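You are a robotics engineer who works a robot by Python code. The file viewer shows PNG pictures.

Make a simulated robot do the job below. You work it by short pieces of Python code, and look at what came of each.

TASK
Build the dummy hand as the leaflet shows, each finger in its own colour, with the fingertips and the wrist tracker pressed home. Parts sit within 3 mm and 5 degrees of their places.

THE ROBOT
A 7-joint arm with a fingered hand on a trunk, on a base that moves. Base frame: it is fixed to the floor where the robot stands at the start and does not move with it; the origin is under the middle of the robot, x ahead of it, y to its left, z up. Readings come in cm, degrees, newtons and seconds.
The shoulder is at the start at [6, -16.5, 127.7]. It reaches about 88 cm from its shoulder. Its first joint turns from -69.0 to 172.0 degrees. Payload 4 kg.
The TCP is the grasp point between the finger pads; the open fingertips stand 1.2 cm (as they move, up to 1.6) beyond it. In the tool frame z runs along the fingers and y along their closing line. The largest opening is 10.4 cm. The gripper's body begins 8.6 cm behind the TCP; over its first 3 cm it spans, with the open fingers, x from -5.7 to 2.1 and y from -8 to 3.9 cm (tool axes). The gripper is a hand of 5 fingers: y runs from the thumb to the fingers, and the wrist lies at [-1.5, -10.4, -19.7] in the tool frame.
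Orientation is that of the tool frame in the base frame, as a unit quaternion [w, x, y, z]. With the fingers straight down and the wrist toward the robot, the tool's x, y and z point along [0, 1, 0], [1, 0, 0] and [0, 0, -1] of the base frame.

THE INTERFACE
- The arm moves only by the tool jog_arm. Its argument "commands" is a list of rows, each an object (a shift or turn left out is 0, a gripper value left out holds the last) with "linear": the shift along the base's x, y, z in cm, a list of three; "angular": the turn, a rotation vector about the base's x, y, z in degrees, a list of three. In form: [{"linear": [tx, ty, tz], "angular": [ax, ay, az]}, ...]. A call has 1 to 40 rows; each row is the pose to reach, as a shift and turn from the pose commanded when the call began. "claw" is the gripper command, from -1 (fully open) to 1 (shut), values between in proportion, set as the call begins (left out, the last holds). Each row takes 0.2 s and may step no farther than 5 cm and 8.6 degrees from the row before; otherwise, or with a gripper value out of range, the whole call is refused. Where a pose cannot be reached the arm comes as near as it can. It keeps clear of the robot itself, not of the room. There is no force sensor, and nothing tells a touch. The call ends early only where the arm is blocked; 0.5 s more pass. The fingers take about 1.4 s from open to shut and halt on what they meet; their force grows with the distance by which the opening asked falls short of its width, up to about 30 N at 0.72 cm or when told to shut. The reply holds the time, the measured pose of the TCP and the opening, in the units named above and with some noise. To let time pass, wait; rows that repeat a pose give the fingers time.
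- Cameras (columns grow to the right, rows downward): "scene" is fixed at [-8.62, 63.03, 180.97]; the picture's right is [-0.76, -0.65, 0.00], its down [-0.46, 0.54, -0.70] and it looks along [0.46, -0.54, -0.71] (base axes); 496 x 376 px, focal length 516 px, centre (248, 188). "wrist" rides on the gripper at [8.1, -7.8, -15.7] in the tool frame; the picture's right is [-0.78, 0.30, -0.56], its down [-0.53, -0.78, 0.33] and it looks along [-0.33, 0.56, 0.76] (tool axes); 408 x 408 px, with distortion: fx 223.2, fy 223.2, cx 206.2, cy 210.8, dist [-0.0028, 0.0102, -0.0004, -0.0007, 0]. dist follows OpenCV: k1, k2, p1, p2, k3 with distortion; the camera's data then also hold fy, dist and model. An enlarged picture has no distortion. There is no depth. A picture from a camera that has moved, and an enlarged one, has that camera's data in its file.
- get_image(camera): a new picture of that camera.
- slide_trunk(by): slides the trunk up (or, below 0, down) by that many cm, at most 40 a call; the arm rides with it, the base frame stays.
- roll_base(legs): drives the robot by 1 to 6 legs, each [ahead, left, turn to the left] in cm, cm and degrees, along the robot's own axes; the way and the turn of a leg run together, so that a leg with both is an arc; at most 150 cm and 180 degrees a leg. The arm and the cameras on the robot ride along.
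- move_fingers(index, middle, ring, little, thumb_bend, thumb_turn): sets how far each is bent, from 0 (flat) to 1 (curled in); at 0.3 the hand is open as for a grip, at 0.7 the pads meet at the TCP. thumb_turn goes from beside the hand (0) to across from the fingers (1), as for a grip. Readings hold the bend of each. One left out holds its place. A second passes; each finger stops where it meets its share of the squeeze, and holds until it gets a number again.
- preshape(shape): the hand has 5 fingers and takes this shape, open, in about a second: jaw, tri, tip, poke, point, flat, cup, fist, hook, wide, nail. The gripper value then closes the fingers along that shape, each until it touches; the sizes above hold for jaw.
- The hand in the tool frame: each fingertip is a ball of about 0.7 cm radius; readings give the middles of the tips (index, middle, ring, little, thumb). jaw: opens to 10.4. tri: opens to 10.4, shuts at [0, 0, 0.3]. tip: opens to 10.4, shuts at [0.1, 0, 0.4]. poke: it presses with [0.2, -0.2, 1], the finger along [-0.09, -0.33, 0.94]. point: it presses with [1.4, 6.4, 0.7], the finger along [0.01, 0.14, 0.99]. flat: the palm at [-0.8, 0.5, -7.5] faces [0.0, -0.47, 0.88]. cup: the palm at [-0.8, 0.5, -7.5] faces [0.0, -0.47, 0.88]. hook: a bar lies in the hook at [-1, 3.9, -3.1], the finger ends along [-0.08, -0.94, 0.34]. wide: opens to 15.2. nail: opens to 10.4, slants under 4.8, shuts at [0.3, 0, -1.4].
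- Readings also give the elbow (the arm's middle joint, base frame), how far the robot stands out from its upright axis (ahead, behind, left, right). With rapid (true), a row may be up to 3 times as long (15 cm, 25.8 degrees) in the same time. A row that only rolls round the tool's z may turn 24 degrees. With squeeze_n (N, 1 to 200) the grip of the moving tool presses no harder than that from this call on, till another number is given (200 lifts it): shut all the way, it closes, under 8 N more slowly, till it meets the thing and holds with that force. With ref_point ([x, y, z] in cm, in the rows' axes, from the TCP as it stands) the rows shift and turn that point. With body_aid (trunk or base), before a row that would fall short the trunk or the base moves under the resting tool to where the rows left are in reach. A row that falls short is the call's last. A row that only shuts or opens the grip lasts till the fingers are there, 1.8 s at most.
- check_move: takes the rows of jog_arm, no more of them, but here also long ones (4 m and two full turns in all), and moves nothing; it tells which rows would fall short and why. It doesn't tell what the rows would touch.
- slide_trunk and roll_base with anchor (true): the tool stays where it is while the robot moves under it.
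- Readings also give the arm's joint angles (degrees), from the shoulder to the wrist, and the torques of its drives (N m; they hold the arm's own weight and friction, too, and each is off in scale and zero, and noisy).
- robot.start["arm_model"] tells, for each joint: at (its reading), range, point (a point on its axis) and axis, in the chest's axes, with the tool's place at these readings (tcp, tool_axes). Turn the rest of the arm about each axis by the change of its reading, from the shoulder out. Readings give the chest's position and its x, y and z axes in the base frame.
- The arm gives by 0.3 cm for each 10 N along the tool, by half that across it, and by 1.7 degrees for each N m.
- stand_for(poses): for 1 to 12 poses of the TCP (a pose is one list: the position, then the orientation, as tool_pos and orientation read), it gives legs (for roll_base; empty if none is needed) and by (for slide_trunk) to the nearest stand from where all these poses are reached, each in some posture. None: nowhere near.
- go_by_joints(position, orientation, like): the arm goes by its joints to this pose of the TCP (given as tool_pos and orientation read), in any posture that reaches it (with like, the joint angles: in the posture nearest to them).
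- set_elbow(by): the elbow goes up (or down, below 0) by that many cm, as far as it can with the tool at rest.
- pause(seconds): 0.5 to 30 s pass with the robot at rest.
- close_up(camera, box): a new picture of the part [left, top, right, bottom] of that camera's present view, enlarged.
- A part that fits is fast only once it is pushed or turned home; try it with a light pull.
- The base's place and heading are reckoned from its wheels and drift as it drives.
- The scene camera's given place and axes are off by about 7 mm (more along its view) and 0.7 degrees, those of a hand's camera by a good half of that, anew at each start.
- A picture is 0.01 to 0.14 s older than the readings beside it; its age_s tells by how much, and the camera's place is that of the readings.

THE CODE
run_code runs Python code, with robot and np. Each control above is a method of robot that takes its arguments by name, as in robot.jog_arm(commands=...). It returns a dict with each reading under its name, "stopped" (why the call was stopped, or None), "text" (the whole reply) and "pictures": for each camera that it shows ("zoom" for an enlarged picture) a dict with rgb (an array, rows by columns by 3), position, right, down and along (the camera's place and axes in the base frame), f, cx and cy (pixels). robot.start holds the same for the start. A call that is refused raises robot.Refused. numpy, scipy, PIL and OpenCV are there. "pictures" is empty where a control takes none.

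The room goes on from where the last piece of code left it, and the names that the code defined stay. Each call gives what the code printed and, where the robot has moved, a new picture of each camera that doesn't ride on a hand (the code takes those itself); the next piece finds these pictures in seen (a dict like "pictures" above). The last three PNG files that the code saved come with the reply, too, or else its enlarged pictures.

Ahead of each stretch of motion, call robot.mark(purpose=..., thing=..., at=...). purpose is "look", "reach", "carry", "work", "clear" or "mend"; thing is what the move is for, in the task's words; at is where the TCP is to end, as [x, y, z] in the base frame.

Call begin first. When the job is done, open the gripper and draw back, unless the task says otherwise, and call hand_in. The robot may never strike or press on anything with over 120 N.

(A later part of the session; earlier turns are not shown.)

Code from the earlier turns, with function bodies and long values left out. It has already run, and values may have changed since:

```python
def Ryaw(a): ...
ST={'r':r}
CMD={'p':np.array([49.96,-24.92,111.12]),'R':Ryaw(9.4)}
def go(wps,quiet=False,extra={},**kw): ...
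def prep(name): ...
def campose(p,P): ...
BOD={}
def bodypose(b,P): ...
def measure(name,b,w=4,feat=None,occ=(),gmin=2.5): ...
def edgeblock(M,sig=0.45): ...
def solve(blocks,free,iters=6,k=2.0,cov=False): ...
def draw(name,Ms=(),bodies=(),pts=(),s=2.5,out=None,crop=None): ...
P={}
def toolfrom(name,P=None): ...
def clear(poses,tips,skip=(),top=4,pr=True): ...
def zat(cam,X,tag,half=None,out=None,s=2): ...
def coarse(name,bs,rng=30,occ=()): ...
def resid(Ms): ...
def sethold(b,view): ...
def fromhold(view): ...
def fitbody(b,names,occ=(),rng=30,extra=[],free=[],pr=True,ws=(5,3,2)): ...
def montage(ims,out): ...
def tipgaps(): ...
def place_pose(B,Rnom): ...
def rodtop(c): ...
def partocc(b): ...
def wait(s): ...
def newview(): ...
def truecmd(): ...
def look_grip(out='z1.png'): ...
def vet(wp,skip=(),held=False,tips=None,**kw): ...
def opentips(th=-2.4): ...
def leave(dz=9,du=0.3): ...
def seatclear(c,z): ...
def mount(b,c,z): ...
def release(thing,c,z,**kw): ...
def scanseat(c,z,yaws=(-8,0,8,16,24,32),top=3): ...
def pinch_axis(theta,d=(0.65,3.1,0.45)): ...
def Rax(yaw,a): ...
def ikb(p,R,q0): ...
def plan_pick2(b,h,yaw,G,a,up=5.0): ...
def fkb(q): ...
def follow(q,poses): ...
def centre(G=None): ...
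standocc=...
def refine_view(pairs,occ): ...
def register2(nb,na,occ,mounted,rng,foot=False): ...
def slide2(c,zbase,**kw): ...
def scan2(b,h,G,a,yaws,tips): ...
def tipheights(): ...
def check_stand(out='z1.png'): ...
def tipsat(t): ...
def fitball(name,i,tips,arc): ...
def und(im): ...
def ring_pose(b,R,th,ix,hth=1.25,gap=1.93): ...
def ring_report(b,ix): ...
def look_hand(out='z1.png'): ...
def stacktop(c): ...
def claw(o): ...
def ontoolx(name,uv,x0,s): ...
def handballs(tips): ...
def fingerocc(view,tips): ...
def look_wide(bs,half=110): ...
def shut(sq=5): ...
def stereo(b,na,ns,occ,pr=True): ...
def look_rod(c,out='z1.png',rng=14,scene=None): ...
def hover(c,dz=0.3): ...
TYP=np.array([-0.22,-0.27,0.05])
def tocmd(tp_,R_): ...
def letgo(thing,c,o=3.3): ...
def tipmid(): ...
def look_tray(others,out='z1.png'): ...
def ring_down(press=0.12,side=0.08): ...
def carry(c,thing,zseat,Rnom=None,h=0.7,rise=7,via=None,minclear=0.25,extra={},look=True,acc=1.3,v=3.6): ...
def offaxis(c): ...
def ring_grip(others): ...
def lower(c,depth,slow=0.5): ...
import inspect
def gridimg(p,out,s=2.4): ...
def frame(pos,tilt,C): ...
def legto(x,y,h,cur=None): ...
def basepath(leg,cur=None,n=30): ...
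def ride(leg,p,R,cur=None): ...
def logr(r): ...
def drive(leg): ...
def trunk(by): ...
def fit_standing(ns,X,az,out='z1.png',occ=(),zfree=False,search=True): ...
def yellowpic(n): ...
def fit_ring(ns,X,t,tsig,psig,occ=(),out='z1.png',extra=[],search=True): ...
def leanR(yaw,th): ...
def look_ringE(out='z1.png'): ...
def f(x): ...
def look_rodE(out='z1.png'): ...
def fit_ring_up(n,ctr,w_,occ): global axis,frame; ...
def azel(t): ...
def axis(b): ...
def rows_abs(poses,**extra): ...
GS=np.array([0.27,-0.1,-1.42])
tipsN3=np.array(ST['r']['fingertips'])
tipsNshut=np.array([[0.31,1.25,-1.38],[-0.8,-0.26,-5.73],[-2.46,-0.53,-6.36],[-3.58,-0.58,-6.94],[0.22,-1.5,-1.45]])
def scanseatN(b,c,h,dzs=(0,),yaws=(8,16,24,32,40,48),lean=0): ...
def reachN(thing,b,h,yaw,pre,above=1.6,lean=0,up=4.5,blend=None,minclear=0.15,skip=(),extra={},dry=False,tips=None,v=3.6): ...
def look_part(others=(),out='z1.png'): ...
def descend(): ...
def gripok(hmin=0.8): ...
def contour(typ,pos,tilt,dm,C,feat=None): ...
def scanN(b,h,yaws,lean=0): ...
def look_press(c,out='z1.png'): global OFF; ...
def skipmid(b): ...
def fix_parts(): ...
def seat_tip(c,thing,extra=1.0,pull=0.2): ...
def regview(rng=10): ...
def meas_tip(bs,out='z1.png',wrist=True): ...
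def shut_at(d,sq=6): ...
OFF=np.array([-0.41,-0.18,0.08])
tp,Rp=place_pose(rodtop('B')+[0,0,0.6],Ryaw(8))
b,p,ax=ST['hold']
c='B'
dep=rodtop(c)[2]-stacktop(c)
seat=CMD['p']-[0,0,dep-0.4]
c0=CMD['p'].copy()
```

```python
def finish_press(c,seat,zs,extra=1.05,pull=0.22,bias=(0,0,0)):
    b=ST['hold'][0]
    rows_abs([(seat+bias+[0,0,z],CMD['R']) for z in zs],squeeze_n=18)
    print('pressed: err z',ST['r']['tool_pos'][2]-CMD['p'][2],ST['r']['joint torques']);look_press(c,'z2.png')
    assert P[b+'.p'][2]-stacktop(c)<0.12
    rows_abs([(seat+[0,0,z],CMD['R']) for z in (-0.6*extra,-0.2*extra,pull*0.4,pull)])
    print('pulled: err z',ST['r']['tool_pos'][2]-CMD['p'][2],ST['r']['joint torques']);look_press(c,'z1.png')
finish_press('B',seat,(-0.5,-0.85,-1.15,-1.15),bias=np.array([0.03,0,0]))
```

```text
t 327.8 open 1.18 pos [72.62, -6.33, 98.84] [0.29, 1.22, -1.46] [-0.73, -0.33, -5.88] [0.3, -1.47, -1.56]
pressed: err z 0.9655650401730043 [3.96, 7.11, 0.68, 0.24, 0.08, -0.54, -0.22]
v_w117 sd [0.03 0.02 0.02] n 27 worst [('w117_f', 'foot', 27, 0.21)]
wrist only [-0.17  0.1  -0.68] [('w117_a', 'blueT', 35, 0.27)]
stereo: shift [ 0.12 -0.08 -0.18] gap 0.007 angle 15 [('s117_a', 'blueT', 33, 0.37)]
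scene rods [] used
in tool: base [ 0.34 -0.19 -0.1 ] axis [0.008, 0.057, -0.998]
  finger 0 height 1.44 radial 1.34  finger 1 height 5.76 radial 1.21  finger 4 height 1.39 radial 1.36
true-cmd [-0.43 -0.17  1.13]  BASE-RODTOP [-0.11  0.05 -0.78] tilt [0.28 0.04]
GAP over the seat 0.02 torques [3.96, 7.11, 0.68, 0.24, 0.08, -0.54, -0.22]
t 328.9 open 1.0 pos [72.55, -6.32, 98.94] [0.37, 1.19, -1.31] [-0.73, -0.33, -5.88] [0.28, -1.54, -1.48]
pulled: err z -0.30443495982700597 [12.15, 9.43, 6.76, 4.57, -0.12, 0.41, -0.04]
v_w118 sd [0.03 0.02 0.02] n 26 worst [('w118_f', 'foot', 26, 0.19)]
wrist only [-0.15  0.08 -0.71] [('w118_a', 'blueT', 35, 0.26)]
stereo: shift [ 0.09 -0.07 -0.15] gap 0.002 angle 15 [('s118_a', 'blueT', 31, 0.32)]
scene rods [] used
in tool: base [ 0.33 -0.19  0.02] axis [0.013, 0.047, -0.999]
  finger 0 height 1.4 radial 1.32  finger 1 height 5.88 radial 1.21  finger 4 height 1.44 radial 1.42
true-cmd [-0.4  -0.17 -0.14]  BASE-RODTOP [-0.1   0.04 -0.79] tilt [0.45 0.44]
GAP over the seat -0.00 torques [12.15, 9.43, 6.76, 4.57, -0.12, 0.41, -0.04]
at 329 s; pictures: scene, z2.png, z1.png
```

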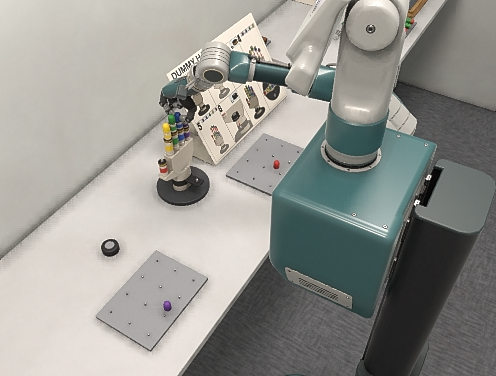

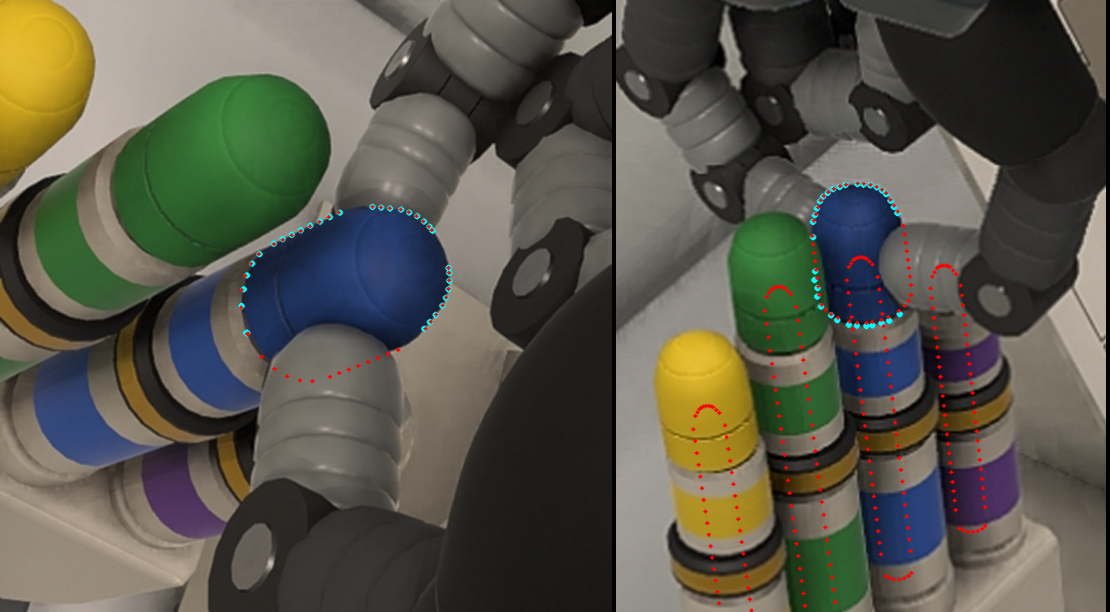

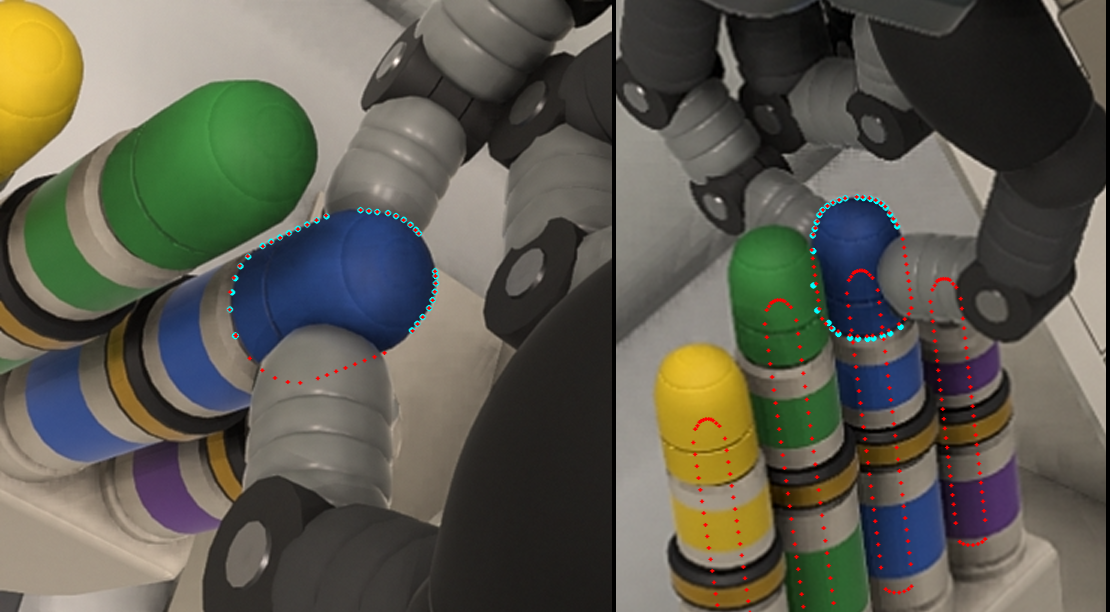

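```python
letgo('blue fingertip','B',o=3.0)
scanN('purpleT',1.42,(-10,0,8,20,30))
scanseatN('purpleT','P',1.42,dzs=(-0.15,),yaws=(0,8,16))
OFF=np.array([-0.4,-0.17,0.08]);OFFP=np.array([-0.2,-0.36,0.22]);c0=CMD['p'].copy()
pre=[(c0+[0,0,4.5],None),(c0+[-8,3,4],Ryaw(8))]
reachN('purple fingertip','purpleT',1.40,8,pre,above=0,up=6,skip=('tray','purpleT','blueT'),blend=[1.8,4,3.5],dry=True)
```

```text
t 330.4 open 3.04 [[0.17, 2.28, -1.37], [-0.87, -0.41, -4.8], [-2.47, -0.68, -5.57], [-3.6, -0.77, -6.18], [0.23, -2.32, -1.47]]
-10 [('peg', (1.23, 'thumb')), ('tracker', (15.99, 'index')), ('thumbledge', (26.31, 'little'))]
0 [('peg', (1.52, 'thumb')), ('tracker', (16.04, 'index')), ('thumbledge', (25.91, 'little'))]
8 [('peg', (1.74, 'thumb')), ('tracker', (16.22, 'index')), ('thumbledge', (25.68, 'palm'))]
20 [('peg', (1.4, 'index')), ('tracker', (16.69, 'index')), ('thumbledge', (25.53, 'palm'))]
30 [('peg', (1.26, 'index')), ('tracker', (16.9, 'little')), ('thumbledge', (25.64, 'palm'))]
-0.15 0 [('rodP', (0.43, 'thumb')), ('purpleS', (0.6, 'thumb'))] open [('purpleS', (1.1, 'thumb')), ('rodP', (1.24, 'thumb'))]
-0.15 8 [('rodP', (0.43, 'thumb')), ('purpleS', (0.6, 'thumb'))] open [('purpleS', (1.1, 'thumb')), ('rodP', (1.24, 'thumb'))]
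-0.15 16 [('rodP', (0.43, 'thumb')), ('purpleS', (0.6, 'thumb'))] open [('purpleS', (1.11, 'thumb')), ('rodP', (1.24, 'thumb'))]
clear [('rodB', (1.53, 'thumb')), ('blueS', (1.58, 'thumb')), ('peg', (1.6, 'thumb')), ('greenT', (1.67, 'thumb')), ('greenS', (1.9, 'thumb'))]
19 every row is in reach
at 330 s; pictures: scene
```

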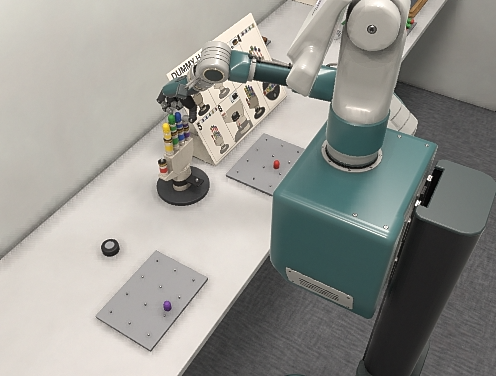

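```python
robot.mark(purpose='clear',thing='blue fingertip',at=[float(x) for x in pre[0][0]])
reachN('purple fingertip','purpleT',1.40,8,pre,above=0,up=6,skip=('tray','purpleT','blueT'),blend=[1.8,4,3.5])
OFF=OFFP.copy();look_part([]);tipheights();fix_parts()
```

```text
clear [('rodB', (1.53, 'thumb')), ('blueS', (1.58, 'thumb')), ('peg', (1.6, 'thumb')), ('greenT', (1.67, 'thumb')), ('greenS', (1.9, 'thumb'))]
19 every row is in reach
t 334.7 rows 19 pos [46.73, 25.83, 76.97] err [-0.45  0.18  0.11] rerr [ 0.36 -0.46 -0.13] q [18.3, 18.5, -70.4, 104.8, -12.6, -82.3, 74.6] trunk [-77.1, 13.9] 
   tips [[0.17, 2.28, -1.37], [-0.88, -0.33, -4.72], [-2.39, -0.68, -5.58], [-3.6, -0.77, -6.18], [0.23, -2.32, -1.47]] [0.7, 0.93, 0.95, 0.96, 0.5, 1.0]
[('purpleT', 47, 0.1)]
to go [ 0.05 -0.08  0.01] in tool [ 0.19 -0.06 -1.43] true-cmd [-0.24 -0.27  0.21]
tip centres over tray [1.36, 4.68, 1.42]
[('greenL', [-0.05, 0.01], 0.1), ('purpleL', [-0.03, 0.0], 0.07), ('blueL', [0.02, -0.05], 0.13), ('yellowL', [-0.07, 0.04], 0.18), ('greenS', [-0.09, 0.07], 0.13), ('purpleS', [-0.04, 0.01], 0.26), ('ringA', [-0.06, -0.02], 0.1), ('ringB', [0.02, 0.01], 0.13), ('greenT', [-0.09, 0.05], 0.11), ('ringC', [-0.07, 0.03], 0.14), ('ringD', [-0.03, 0.02], 0.13), ('ringE', [0.02, -0.01], 0.18), ('yellowS', [-0.06, -0.03], 0.26), ('redL', [-0.03, -0.04], 0.16), ('blueS', [-0.11, 0.03], 0.16), ('yellowT', [-0.04, 0.01], 0.09), ('blueT', [-0.07, 0.03], 0.11)]
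at 335 s; pictures: scene, z1.png
```

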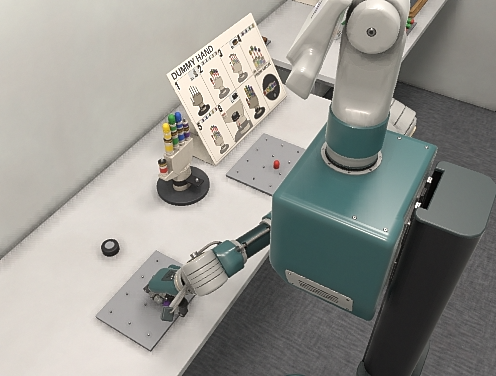

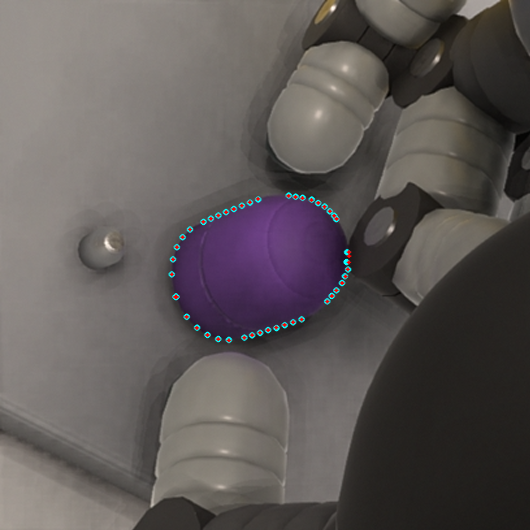

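```python
shut_at(np.array([0.0,-0.08,0.0]));look_grip('z2.png');gripok()
OFF=np.array([-0.41,-0.18,0.08])
b,p,ax=ST['hold'];ST['hold']=(b,p+[0,0,0.06],ax)
tp,Rp=place_pose(rodtop('P')+[0,0,0.6],Ryaw(8))
carry('P','purple fingertip',stacktop('P'),Rnom=Ryaw(8),h=0.6,rise=6,acc=1.0,via=[(tp-OFF+[-8,0,2.5],Rp)])
```

```text
t 336.6 open 1.17 pos [46.83, 25.64, 76.95] [0.3, 1.26, -1.47] [-0.95, -0.35, -5.45] [0.36, -1.47, -1.55]
purpleT [46.83 25.58 77.07] tilt [ 0.15 -1.29] sd [0.03 0.02 0.07] [0.68 0.62] [('w120_a', 'purpleT', 34, 0.08)]
moved [-0.02  0.04 -0.03]
in tool: base [ 0.3  -0.07  0.  ] axis [-0.017, 0.009, -1.0]
  finger 0 height 1.48 radial 1.32  finger 1 height 5.47 radial 1.2  finger 4 height 1.54 radial 1.42
tool tilt [-0.5  -0.99  0.  ]
clear [('blueT', (1.03, 'index')), ('peg', (1.26, 'thumb')), ('blueS', (1.38, 'thumb')), ('rodB', (1.66, 'thumb')), ('rodP', (1.69, 'thumb'))]
part clear [('rodP', 0.25), ('blueT', 0.66), ('blueS', 0.68)]
22 every row is in reach
at seat:clear [('rodP', (0.57, 'index')), ('purpleS', (0.89, 'thumb')), ('blueS', (1.01, 'thumb')), ('blueT', (1.06, 'thumb')), ('rodB', (1.63, 'thumb'))]
t 341.5 rows 22 pos [72.63, -8.59, 98.67] err [-0.48  0.24 -0.01] rerr [ 0.42 -0.46  0.03] q [37.5, 60.4, -36.2, 99.7, 48.6, -65.3, 30.6] trunk [-77.1, 13.9] 
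   tips [[0.3, 1.26, -1.47], [-0.89, -0.24, -5.77], [-2.56, -0.43, -6.53], [-3.75, -0.62, -7.08], [0.36, -1.47, -1.55]] [0.74, 1.0, 1.0, 1.0, 0.5, 1.0]
v_w121 sd [0.02 0.02 0.02] n 29 worst [('w121_f', 'foot', 29, 0.25)]
wrist only [-0.05  0.05  0.61] [('w121_a', 'purpleT', 34, 0.1)]
stereo: shift [-0.15  0.1   0.22] gap 0.030 angle 15 [('s121_a', 'purpleT', 34, 0.23)]
scene rods [] NOT used
in tool: base [ 0.27 -0.06  0.05] axis [-0.01, 0.007, -1.0]
  finger 0 height 1.53 radial 1.31  finger 1 height 5.83 radial 1.12  finger 4 height 1.59 radial 1.42
true-cmd [-0.47 -0.1   0.08]  BASE-RODTOP [-0.05  0.05  0.61] tilt [-0.74  0.1 ]
at 342 s; pictures: scene, z2.png, z1.png
```

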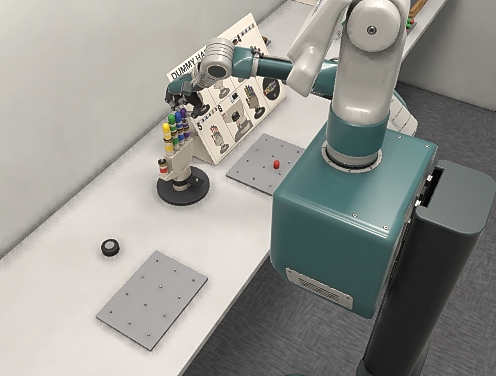

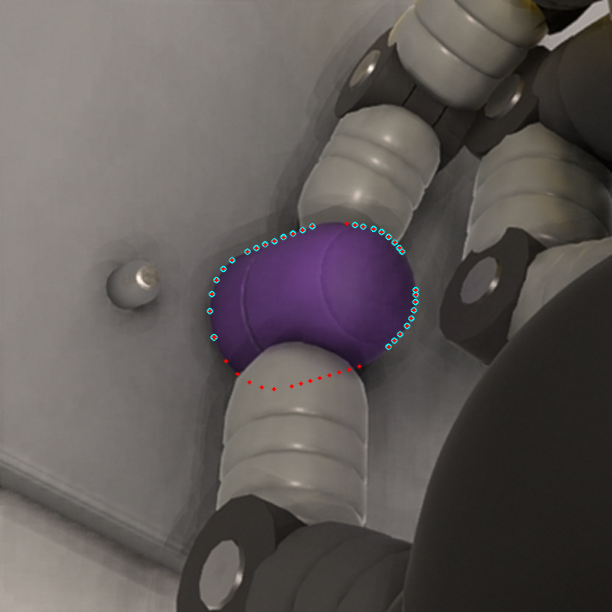

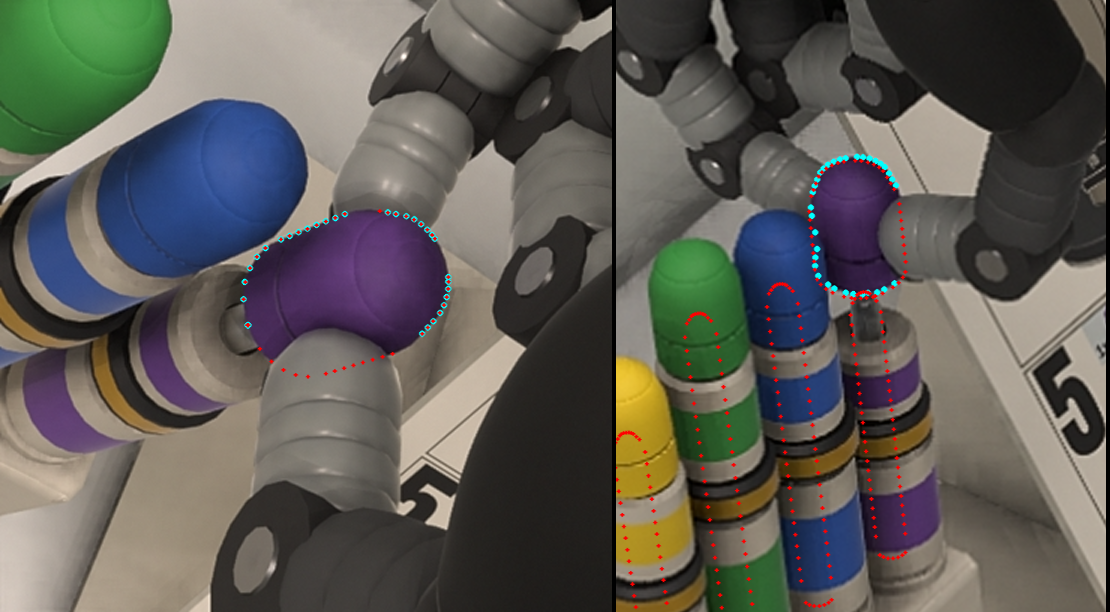

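```python
b,p,ax=ST['hold'];ST['hold']=(b,p+0.15*np.array([0.42,-0.4,-0.81]),ax)
c='P';dep=rodtop(c)[2]-stacktop(c)
lower(c,0.45);seat=CMD['p']-[0,0,dep-0.45];look_press(c,'z1.png');print('off',offaxis(c),ST['r']['tool_pos'][2]-CMD['p'][2])
```

```text
t 343.2 open 1.18 [0.29, 1.3, -1.39] [0.25, -1.57, -1.53]
v_w122 sd [0.02 0.02 0.02] n 29 worst [('w122_f', 'foot', 29, 0.22)]
wrist only [-0.04  0.02 -0.25] [('w122_a', 'purpleT', 36, 0.08)]
stereo: shift [-0.17  0.03  0.17] gap 0.162 angle 15 [('s122_a', 'purpleT', 31, 0.86)]
scene rods [] NOT used
in tool: base [ 0.25 -0.07 -0.05] axis [-0.0, 0.006, -1.0]
  finger 0 height 1.35 radial 1.37  finger 1 height 5.72 radial 1.15  finger 4 height 1.47 radial 1.5
true-cmd [-0.43 -0.09  0.28]  BASE-RODTOP [-0.04  0.02 -0.25] tilt [-0.24  0.52]
GAP over the seat 0.57 torques [10.79, 8.1, 4.93, 2.61, -0.05, 0.18, -0.11]
off 0.04494026652038129 0.2283158675513448
at 343 s; pictures: scene, z1.png
```

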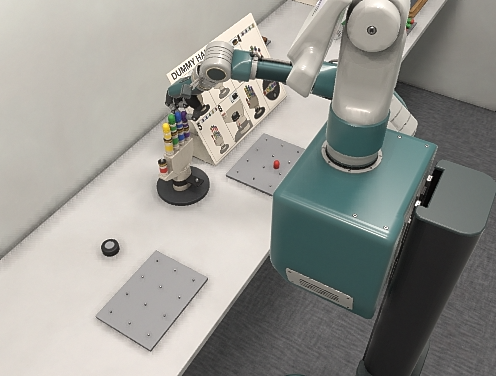

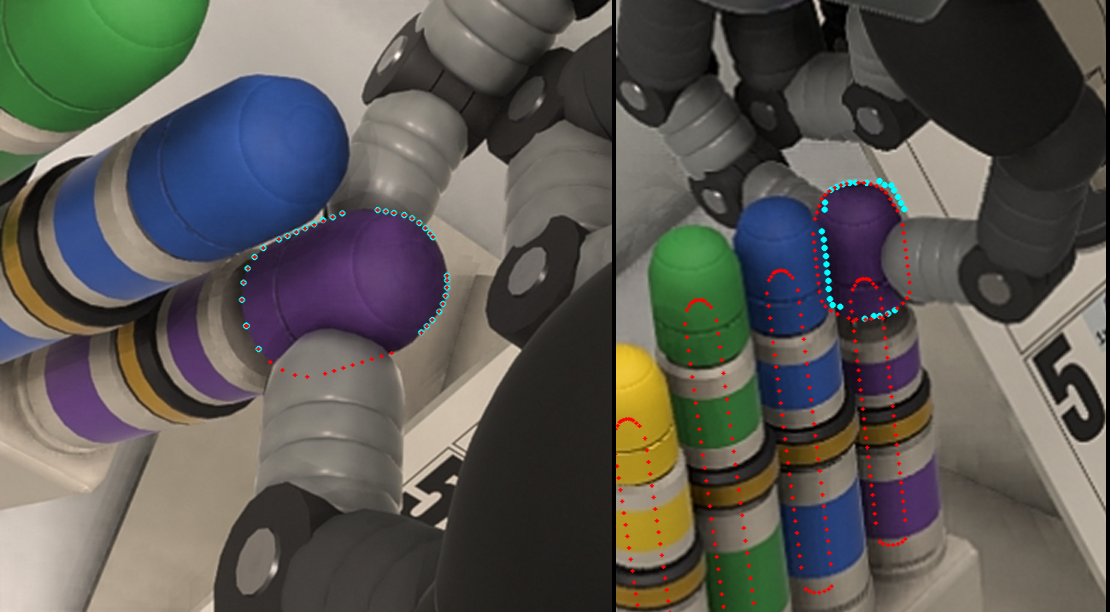

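```python
robot.mark(purpose='work',thing='purple fingertip',at=[float(x) for x in seat+OFF])
finish_press('P',seat,(0.25,0.0,-0.4,-0.8,-1.1,-1.1),pull=0.25)
```

```text
t 344.5 open 1.17 pos [72.83, -8.77, 96.94] [0.39, 1.14, -1.35] [-0.87, -0.19, -5.94] [0.11, -1.32, -1.61]
pressed: err z 0.8979658899345822 [3.61, 6.69, 0.52, 0.24, 0.28, -0.75, -0.28]
v_w123 sd [0.02 0.02 0.02] n 29 worst [('w123_f', 'foot', 29, 0.23)]
wrist only [-0.04  0.03 -0.83] [('w123_a', 'purpleT', 36, 0.07)]
stereo: shift [-0.13 -0.    0.1 ] gap 0.168 angle 15 [('s123_a', 'purpleT', 33, 0.86)]
scene rods [] NOT used
in tool: base [ 0.29 -0.1  -0.19] axis [-0.006, 0.014, -1.0]
  finger 0 height 1.18 radial 1.22  finger 1 height 5.76 radial 1.14  finger 4 height 1.41 radial 1.26
true-cmd [-0.4  -0.13  1.03]  BASE-RODTOP [-0.04  0.03 -0.83] tilt [-0.06  0.24]
GAP over the seat -0.01 torques [3.61, 6.69, 0.52, 0.24, 0.28, -0.75, -0.28]
t 345.5 open 1.01 pos [72.81, -8.63, 97.14] [0.46, 1.19, -1.32] [-0.87, -0.19, -5.94] [0.16, -1.39, -1.53]
pulled: err z -0.2520341100654093 [12.98, 10.57, 7.87, 3.86, -0.33, 0.48, -0.05]
v_w124 sd [0.02 0.02 0.02] n 29 worst [('w124_f', 'foot', 29, 0.19)]
wrist only [-0.07  0.07 -0.74] [('w124_a', 'purpleT', 36, 0.14)]
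stereo: shift [-0.05 -0.07 -0.03] gap 0.176 angle 15 [('s124_a', 'purpleT', 32, 0.83)]
scene rods [] NOT used
in tool: base [ 0.34 -0.14 -0.15] axis [0.003, -0.01, -1.0]
  finger 0 height 1.16 radial 1.35  finger 1 height 5.79 radial 1.23  finger 4 height 1.39 radial 1.25
true-cmd [-0.38 -0.14 -0.19]  BASE-RODTOP [-0.07  0.07 -0.74] tilt [-0.74  0.75]
GAP over the seat 0.08 torques [12.98, 10.57, 7.87, 3.86, -0.33, 0.48, -0.05]
at 346 s; pictures: scene, z2.png, z1.png
```

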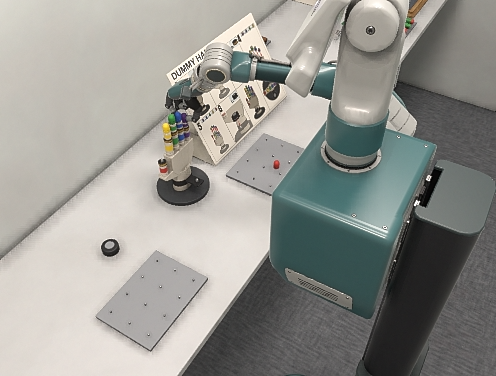

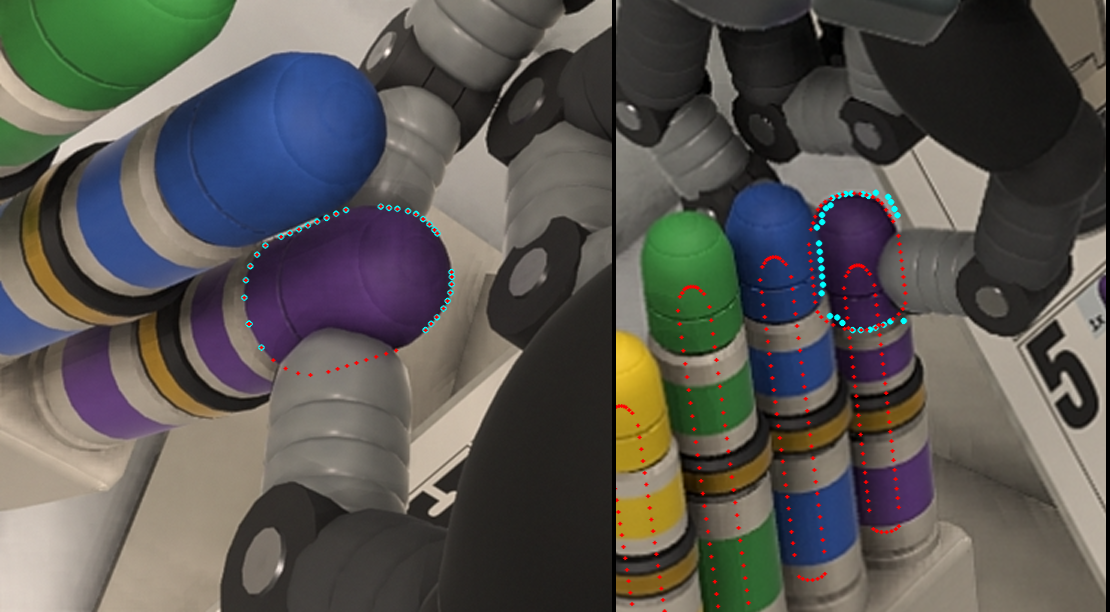

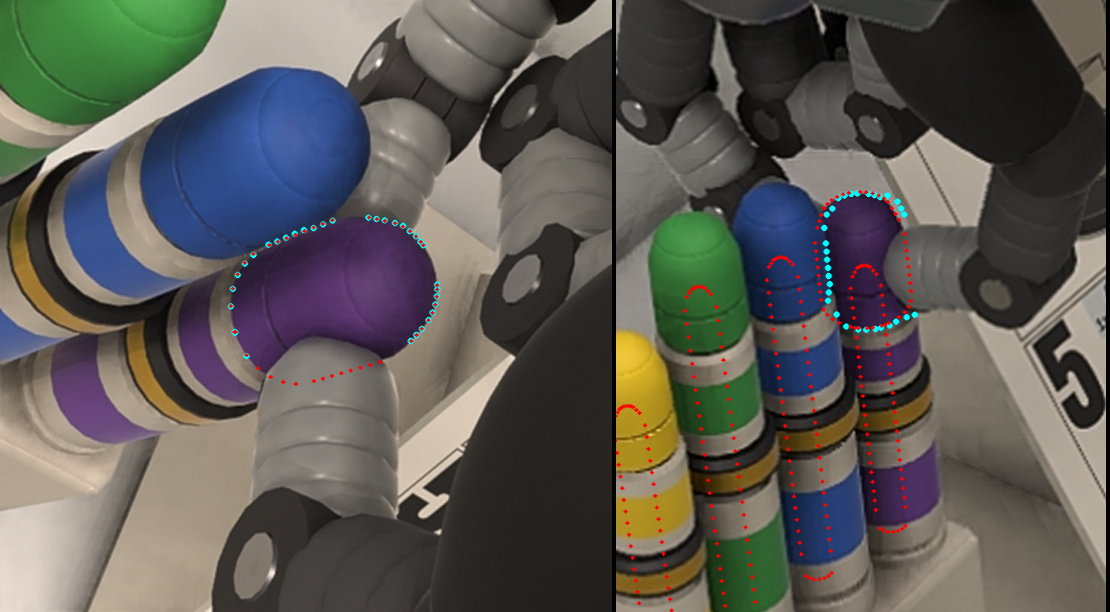

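```python
letgo('purple fingertip','P',o=3.0)
print(stacktop('R'),rodtop('R'))
for lean in (40,45,50,55,60):
    for y in (0,10,20,30):
        R=leanR(y,lean);X=np.r_[P['rodR.p'][:2],stacktop('R')+1.45]
        L1=clear([(X-R@GS+[0,0,k],R) for k in (-0.4,0,1,2)],tipsNshut,skip=('redT','rodR','ringE'),pr=False);L2=clear([(X-R@GS+[0,0,k],R) for k in (0,)],tipsN3,skip=('redT','rodR','ringE'),pr=False)
        print(lean,y,L1[:2],'open',L2[:1])
for lean in (50,):
    X=bodypose('redT',P)[0]+[0,0,1.45]
    for y in range(-30,45,10):
        R=leanR(y,lean);L=clear([(X-R@GS+[0,0,dz],R) for dz in (0,1,2.5)],tipsN3,skip=('redT',),pr=False);print(y,L[:4],ikb(X-R@GS,R,[-5,40,-10,100,-20,-50,20])[0].round(0))
```

```text
t 347.0 open 3.09 [[0.12, 2.33, -1.43], [-0.92, -0.42, -4.7], [-2.56, -0.6, -5.72], [-3.68, -0.81, -6.38], [0.18, -2.25, -1.47]]
91.39211135751601 [71.14  1.61 92.23]
40 0 [('yellowT', (0.4, 'little')), ('yellowS', (0.41, 'little'))] open [('yellowS', (0.41, 'little'))]
40 10 [('yellowT', (0.52, 'little')), ('yellowS', (0.53, 'little'))] open [('yellowS', (0.53, 'little'))]
40 20 [('yellowS', (0.53, 'little')), ('yellowT', (0.53, 'little'))] open [('yellowS', (0.53, 'little'))]
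40 30 [('yellowS', (0.49, 'little')), ('yellowT', (0.49, 'little'))] open [('yellowS', (0.49, 'little'))]
45 0 [('yellowT', (0.86, 'little')), ('yellowS', (0.87, 'little'))] open [('yellowS', (0.87, 'little'))]
45 10 [('yellowT', (0.97, 'little')), ('yellowS', (0.98, 'little'))] open [('yellowS', (0.98, 'little'))]
45 20 [('ringD', (0.98, 'little')), ('yellowS', (0.98, 'little'))] open [('yellowS', (0.98, 'little'))]
45 30 [('dummy', (0.8, 'thumb')), ('yellowT', (0.91, 'little'))] open [('yellowS', (0.92, 'little'))]
50 0 [('dummy', (1.12, 'index')), ('redL', (1.25, 'index'))] open [('yellowS', (1.34, 'little'))]
50 10 [('dummy', (1.19, 'thumb')), ('redL', (1.26, 'index'))] open [('ringD', (1.43, 'ring'))]
50 20 [('dummy', (0.99, 'thumb')), ('redL', (1.26, 'index'))] open [('dummy', (1.33, 'thumb'))]
50 30 [('dummy', (0.8, 'thumb')), ('knuckle', (1.17, 'thumb'))] open [('dummy', (1.07, 'thumb'))]
55 0 [('dummy', (1.12, 'index')), ('redL', (1.25, 'index'))] open [('dummy', (1.44, 'index'))]
55 10 [('dummy', (1.2, 'thumb')), ('redL', (1.26, 'index'))] open [('dummy', (1.61, 'thumb'))]
55 20 [('dummy', (0.99, 'thumb')), ('redL', (1.26, 'index'))] open [('dummy', (1.33, 'thumb'))]
55 30 [('dummy', (0.81, 'thumb')), ('knuckle', (1.18, 'thumb'))] open [('dummy', (1.08, 'thumb'))]
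60 0 [('dummy', (1.11, 'index')), ('redL', (1.26, 'index'))] open [('dummy', (1.45, 'index'))]
60 10 [('dummy', (1.2, 'thumb')), ('redL', (1.26, 'index'))] open [('dummy', (1.61, 'thumb'))]
60 20 [('dummy', (1.0, 'thumb')), ('redL', (1.26, 'index'))] open [('dummy', (1.34, 'thumb'))]
60 30 [('dummy', (0.81, 'thumb')), ('knuckle', (1.18, 'thumb'))] open [('dummy', (1.08, 'thumb'))]
-30 [('peg', (0.3, 'thumb')), ('tray', (0.77, 'index')), ('wristcyl', (10.01, 'camera')), ('leaflet', (10.02, 'index'))] [  0.  13.  11.  86. -45. -75.  20.]
-20 [('peg', (0.36, 'thumb')), ('tray', (0.77, 'index')), ('leaflet', (9.9, 'index')), ('wristcyl', (13.0, 'camera'))] [ -6.  18.   8.  90. -40. -69.  18.]
-10 [('peg', (0.57, 'thumb')), ('tray', (0.77, 'index')), ('leaflet', (9.93, 'index')), ('wristcyl', (16.08, 'camera'))] [-11.  23.   6.  94. -34. -63.  16.]
0 [('tray', (0.77, 'index')), ('peg', (0.89, 'thumb')), ('leaflet', (10.12, 'index')), ('dummy', (16.49, 'index'))] [-16.  28.   5.  96. -30. -55.  15.]
10 [('tray', (0.77, 'index')), ('peg', (0.99, 'index')), ('leaflet', (10.45, 'index')), ('dummy', (16.65, 'index'))] [ -6.  64. -40.  98. -21. -61.  54.]
20 [('peg', (0.67, 'index')), ('tray', (0.77, 'index')), ('leaflet', (10.93, 'index')), ('dummy', (16.49, 'index'))] [ -4.  70. -48.  98. -27. -54.  60.]
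30 [('peg', (0.51, 'index')), ('tray', (0.77, 'index')), ('leaflet', (11.54, 'index')), ('dummy', (16.49, 'index'))] [ -4.  74. -52.  97. -37. -46.  67.]
40 [('peg', (0.5, 'index')), ('tray', (0.77, 'index')), ('leaflet', (12.24, 'index')), ('dummy', (16.72, 'index'))] [ -4.  77. -55.  95. -50. -38.  76.]
at 347 s; pictures: scene
```

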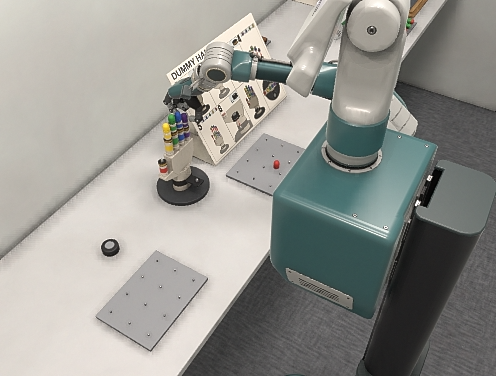

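```python
OFF=np.array([-0.4,-0.15,0.08]);OFFP=np.array([-0.36,-0.05,0.12]);c0=CMD['p'].copy()
pre=[(c0+[0,0,4.5],None),(c0+[-9,-4,3.5],leanR(7,10))]
robot.mark(purpose='clear',thing='purple fingertip',at=[float(x) for x in pre[0][0]])
reachN('red fingertip','redT',1.45,5,pre,above=0.25,up=6,lean=46,skip=('purpleT','redT'),blend=[1.8,4,3.5])
OFF=OFFP.copy();look_part([]);tipheights();fix_parts()
```

```text
clear [('tray', (0.98, 'thumb')), ('peg', (1.31, 'thumb')), ('rodP', (1.44, 'thumb')), ('purpleS', (1.58, 'thumb')), ('blueS', (1.61, 'thumb'))]
16 every row is in reach
t 350.6 rows 16 pos [56.17, -28.44, 77.84] err [-0.43  0.1  -0.05] rerr [ 0.47 -0.27  0.32] q [4.4, 68.4, -52.6, 99.5, -13.5, -64.5, 61.2] trunk [-77.1, 13.9] 
   tips [[0.12, 2.33, -1.43], [-0.92, -0.42, -4.7], [-2.44, -0.73, -5.54], [-3.7, -0.79, -6.25], [0.18, -2.25, -1.47]] [0.7, 0.93, 0.95, 0.96, 0.5, 1.0]
[('redT', 48, 0.13)]
to go [ 0.09 -0.13 -0.23] in tool [ 0.34 -0.03 -1.16] true-cmd [-0.44  0.09  0.09]
tip centres over tray [1.8, 4.82, 1.77]
[('greenL', [-0.05, 0.01], 0.1), ('purpleL', [-0.03, 0.01], 0.07), ('blueL', [0.02, -0.05], 0.13), ('yellowL', [-0.07, 0.04], 0.2), ('greenS', [-0.09, 0.07], 0.12), ('purpleS', [-0.05, 0.01], 0.28), ('ringA', [-0.06, -0.03], 0.1), ('ringB', [0.02, 0.0], 0.12), ('greenT', [-0.09, 0.05], 0.1), ('ringC', [-0.07, 0.03], 0.14), ('ringD', [-0.03, 0.02], 0.13), ('ringE', [0.02, -0.01], 0.16), ('yellowS', [-0.06, -0.03], 0.27), ('redL', [-0.03, -0.04], 0.16), ('blueS', [-0.1, 0.02], 0.14), ('yellowT', [-0.04, 0.01], 0.08), ('purpleT', [-0.04, 0.03], 0.07), ('blueT', [-0.07, 0.03], 0.13)]
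at 351 s; pictures: scene, z1.png
```

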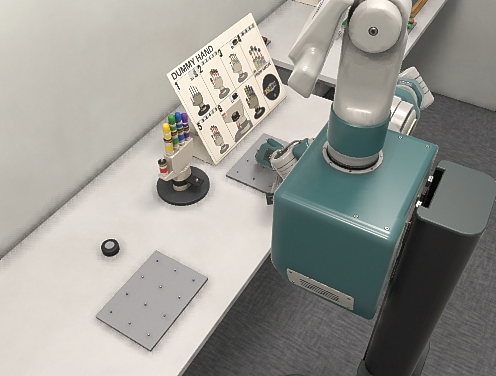

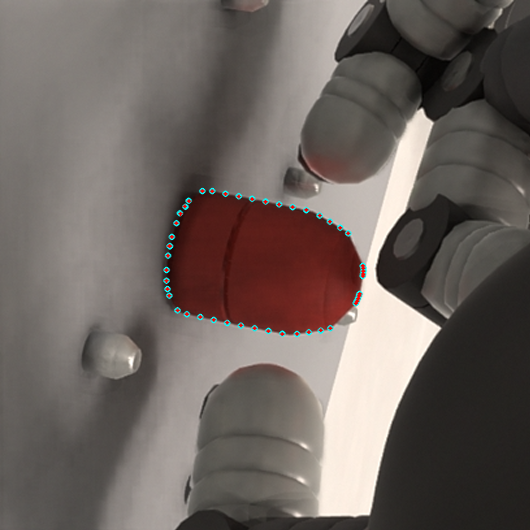

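```python
shut_at(ST['pick']['d']*[1,0.9,0.9]);look_grip('z1.png')
b,p,ax=ST['hold'];t=np.array(ST['r']['fingertips']);m=tipmid();dd=m-p;print('mid of tips off the axis',dd-ax*(dd@ax),'height',dd@ax)
```

```text
t 351.9 open 1.31 pos [56.3, -28.58, 77.62] [0.27, 1.18, -1.4] [-0.9, -0.37, -4.85] [0.21, -1.59, -1.49]
redT [ 55.98 -27.35  77.1 ] tilt [ 0.75 -0.02] sd [0.02 0.03 0.01] [0.51 0.8 ] [('w126_a', 'redT', 35, 0.11)]
moved [-0.06  0.04 -0.  ]
in tool: base [ 1.35 -0.17 -0.41] axis [-0.717, 0.018, -0.697]
  finger 0 height 1.48 radial 1.32  finger 1 height 4.7 radial 1.64  finger 4 height 1.54 radial 1.45
mid of tips off the axis [-0.02 -0.06  0.02] height 1.5131101619575922
at 352 s; pictures: scene, z1.png
```

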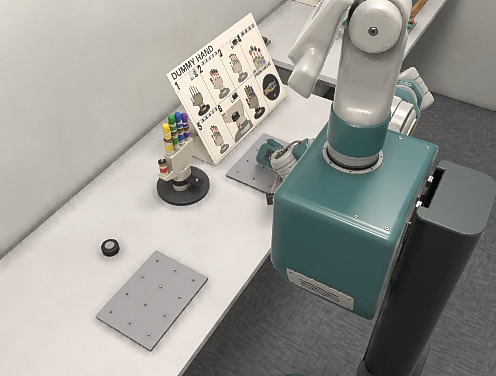

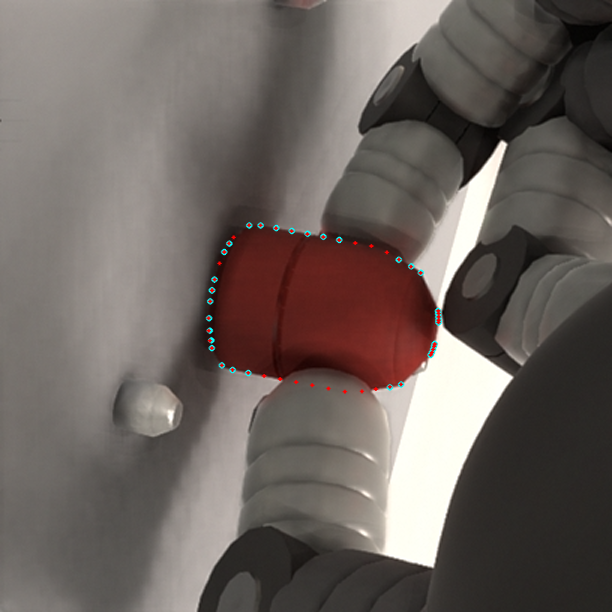

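```python
OFF=np.array([-0.4,-0.2,0.05]);Rn=leanR(10,46);ST['Rnom']=Rn
tp,Rp=place_pose(rodtop('R')+[0,0,0.7],Rn);c0=CMD['p'].copy();print(tp)
wp=[(c0+[0,0,6],None),(tp-OFF+[-11,-1,3],Rp),(tp-OFF+[-1.0,1.5,2.5],Rp),(tp-OFF,Rp)]
kw=dict(blend=[3.5,4,1.5],vend=(1.2,0.5),acc=1.0)
m,ok=vet(wp,skip=('redT','tray'),held=True,**kw)
assert m>0.4 and ok
robot.mark(purpose='carry',thing='red fingertip',at=[float(x) for x in tp-[0,0,1.5]])
go(wp,**kw)
def look_thumb(out='z1.png'):
    b=ST['hold'][0];v=newview();vn='v_'+v;fromhold(v);ctr=P[b+'.p']+axis(b)*1.3
    occ=fingerocc(v,ST['r']['fingertips']);o2=occ+partocc(b)
    na=zat('wrist',ctr-[0,0,1.2],'a',half=45);nf=zat('wrist',P['foot.p']+[0,2,9],'f',half=115)
    mounted=[m for m in BOD if BOD[m].get('on')];mo=[o for m in mounted for o in partocc(m)]
    d=coarse(nf,mounted+['foot'],16,o2,sig=0.12);P[vn]=P[vn]-np.r_[d,0,0,0]
    for w in (5,3,2):
        Mr=[measure(na,'rodR',w=w,occ=o2+mo),measure(nf,'foot',w=min(w,4),occ=o2+mo+standocc)]
        Mr+=[measure(n_,m,w=min(w,4),feat=('sil','b0','b1') if BOD[m]['typ']!='tip' else ('sil','top'),occ=o2+[o for m2 in mounted if BOD[m2]['on']!=BOD[m]['on'] for o in partocc(m2)]) for n_ in (na,nf) for m in mounted]
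        Mr=[M for M in Mr if (M['wt']>0).sum()>5]
        sd=solve([edgeblock(M,0.35 if M['b'] in('rodR','foot') else 1.0) for M in Mr],[vn],iters=3)
    print(vn,P[vn],sd[vn][:3],[x[1:] for x in resid(Mr)])
    fromhold(v);Ms=fitbody(b,[na],occ,pr=False,rng=20);a,Rt=toolfrom(na,P)
    C=campose(prep(na),P)[1];ax=axis(b);g=P[b+'.p']+ax*1.5;ray_=(g-C)/np.linalg.norm(g-C);mid=a+Rt@tipmid()
    # depth at which the axis passes through the middle of the pinch
    e=ray_-ax*(ray_@ax);k=((mid-g)@e)/(e@e)
    print('by size',P[b+'.p']-rodtop('R'),'by tips',P[b+'.p']+k*ray_-rodtop('R'),'k %.2f'%k,resid(Ms))
    ims=[draw(na,Ms+[M for M in Mr if M['name']==na],s=1.6)]
    ns=zat('scene',ctr-[0,0,1],'a',half=20);ims.append(draw(ns,bodies=[b],s=1.3))
    P[b+'.p']=P[b+'.p']+0.5*k*ray_;sethold(b,v);tipgaps()
    print('true-cmd',truecmd(),'BASE-RODTOP',P[b+'.p']-rodtop('R'),'tilt',P[b+'.t'],'GAP %.2f'%(P[b+'.p'][2]-stacktop('R')),ST['r']['joint torques'])
    if out: montage(ims,out)
look_thumb()
```

```text
[71.51  0.42 93.61]
clear [('yellowT', (0.99, 'little')), ('yellowS', (1.23, 'little')), ('peg', (1.38, 'thumb')), ('rodY', (1.59, 'little')), ('ringD', (1.61, 'ring'))]
part clear [('rodR', 0.35), ('ringE', 1.19), ('yellowL', 1.36)]
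19 every row is in reach
t 356.1 rows 19 pos [71.61, 0.71, 93.63] err [-0.3   0.09  0.07] rerr [ 0.33 -0.17  0.29] q [40.3, 32.4, -54.8, 97.6, -7.0, -95.5, 26.8] trunk [-77.1, 13.9] 
   tips [[0.22, 1.29, -1.29], [-0.91, -0.32, -5.87], [-2.47, -0.42, -6.54], [-3.68, -0.56, -7.01], [0.31, -1.38, -1.51]] [0.74, 1.0, 1.0, 1.0, 0.5, 1.0]
v_w127 [-0.12 -0.14  0.14 -0.02  0.06 -0.01] [0.03 0.02 0.01] [('foot', 29, 0.19), ('ringE', 34, 0.25), ('redL', 24, 0.35), ('ringE', 34, 0.11), ('redL', 48, 0.14)]
by size [0.08 0.09 0.7 ] by tips [0.1  0.05 0.69] k 0.05 [('w127_a', 'redT', 39, 0.1)]
in tool: base [ 1.39 -0.07 -0.38] axis [-0.717, 0.046, -0.695]
  finger 0 height 1.53 radial 1.3  finger 1 height 5.45 radial 2.4  finger 4 height 1.5 radial 1.39
true-cmd [-0.41 -0.15  0.09] BASE-RODTOP [0.09 0.07 0.69] tilt [ 1.43 -0.13] GAP 1.53 [13.49, 3.45, 4.72, 4.81, -0.8, 0.0, -0.02]
at 356 s; pictures: scene, z1.png
```

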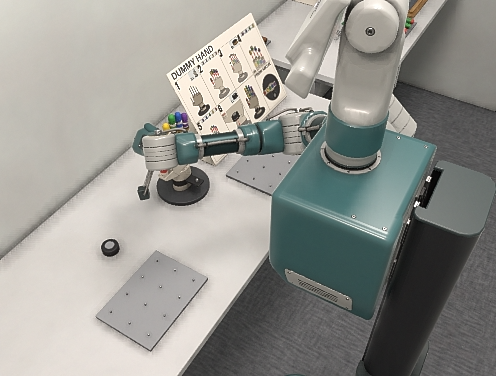

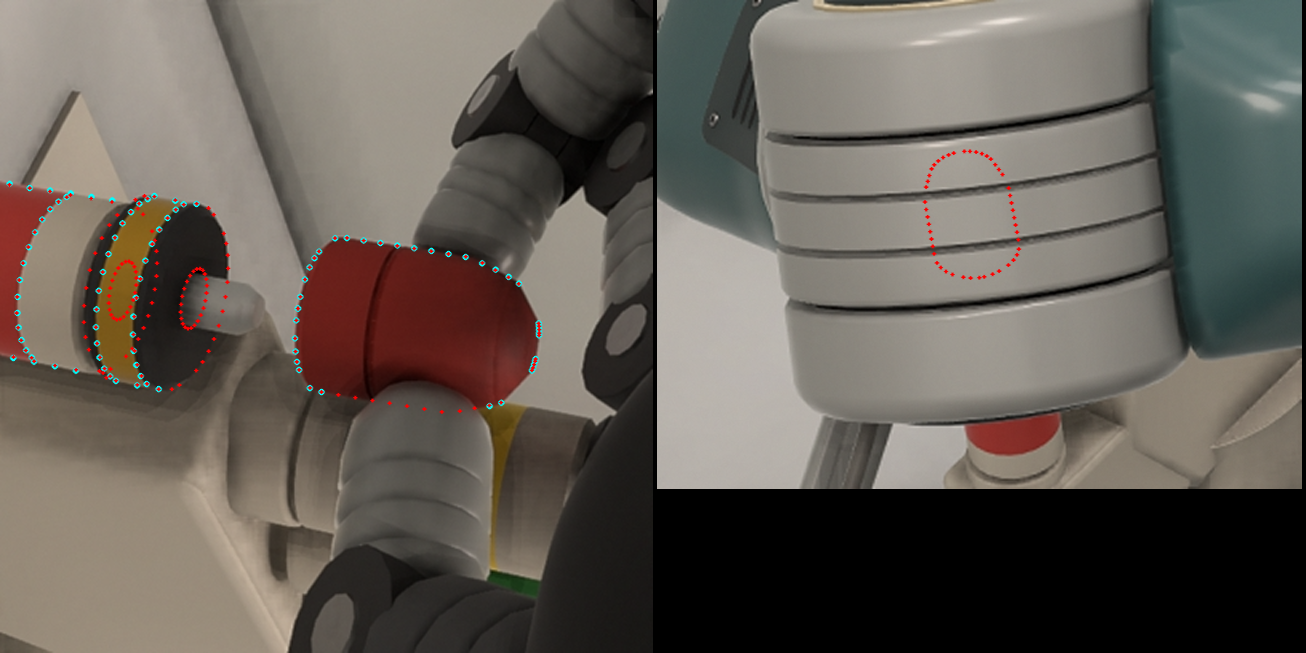

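```python
c='R';dep=rodtop(c)[2]-stacktop(c)
lower(c,0.45);seat=CMD['p']-[0,0,dep-0.45]
def look_pressR(out='z1.png'):
    global OFF
    keep=OFF.copy();OFF=np.array([OFF[0],OFF[1],ST['r']['tool_pos'][2]-CMD['p'][2]+0.05]);look_thumb(out);OFF=keep
look_pressR()
```

```text
t 357.6 open 1.2 [0.32, 1.17, -1.33] [0.34, -1.46, -1.49]
v_w128 [-0.08 -0.22  0.02  0.01  0.    0.01] [0.03 0.02 0.01] [('foot', 28, 0.17), ('ringE', 34, 0.22), ('redL', 34, 0.41), ('ringE', 34, 0.11), ('redL', 48, 0.15)]
by size [-0.04  0.03 -0.18] by tips [ 0.01 -0.04 -0.2 ] k 0.10 [('w128_a', 'redT', 39, 0.15)]
in tool: base [ 1.25  0.01 -0.34] axis [-0.595, -0.039, -0.803]
  finger 0 height 1.3 radial 1.22  finger 1 height 5.73 radial 1.63  finger 4 height 1.52 radial 1.41
true-cmd [-0.42 -0.11  0.25] BASE-RODTOP [-0.01 -0.01 -0.19] tilt [-6.78  8.59] GAP 0.65 [10.93, 2.31, 3.41, 3.98, 0.03, -0.02, 0.03]
at 358 s; pictures: scene, z1.png
```

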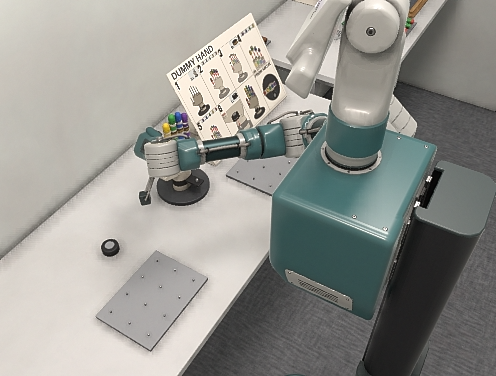

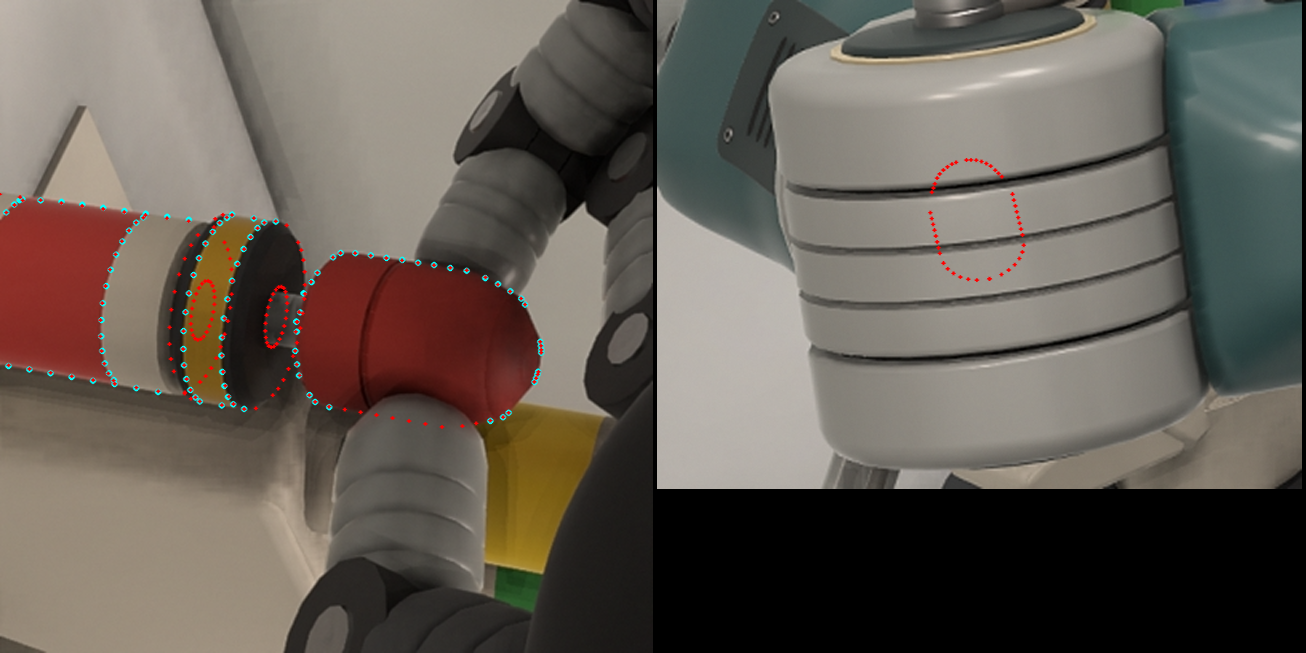

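```python
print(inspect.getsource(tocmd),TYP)
TYP=np.array([-0.41,-0.15,0.08])
g=P['redT.p']+axis('redT')*1.42;d=np.r_[(rodtop('R')-g)[:2],0];print(d)
c0=CMD['p'].copy()
rows_abs([(c0+d*0.5+[0,0,0.04],CMD['R']),(c0+d+[0,0,0.04],CMD['R'])]);seat=seat+d
look_pressR()
```

```text
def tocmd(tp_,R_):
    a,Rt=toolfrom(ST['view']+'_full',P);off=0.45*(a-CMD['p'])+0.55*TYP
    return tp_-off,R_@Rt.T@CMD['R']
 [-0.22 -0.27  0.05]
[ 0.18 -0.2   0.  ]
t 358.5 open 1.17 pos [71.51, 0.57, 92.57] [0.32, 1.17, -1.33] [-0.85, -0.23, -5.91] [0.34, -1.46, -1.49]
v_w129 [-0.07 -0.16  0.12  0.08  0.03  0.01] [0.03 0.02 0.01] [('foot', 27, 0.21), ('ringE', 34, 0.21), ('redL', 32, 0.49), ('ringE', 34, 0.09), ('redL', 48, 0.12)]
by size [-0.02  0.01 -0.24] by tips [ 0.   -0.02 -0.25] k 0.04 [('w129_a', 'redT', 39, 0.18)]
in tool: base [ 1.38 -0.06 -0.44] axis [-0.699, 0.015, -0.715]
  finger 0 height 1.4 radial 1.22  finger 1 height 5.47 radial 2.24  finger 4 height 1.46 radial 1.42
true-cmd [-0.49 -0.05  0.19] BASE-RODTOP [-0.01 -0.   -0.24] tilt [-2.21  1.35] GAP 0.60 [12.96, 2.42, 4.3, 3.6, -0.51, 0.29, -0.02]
at 358 s; pictures: scene, z1.png
```

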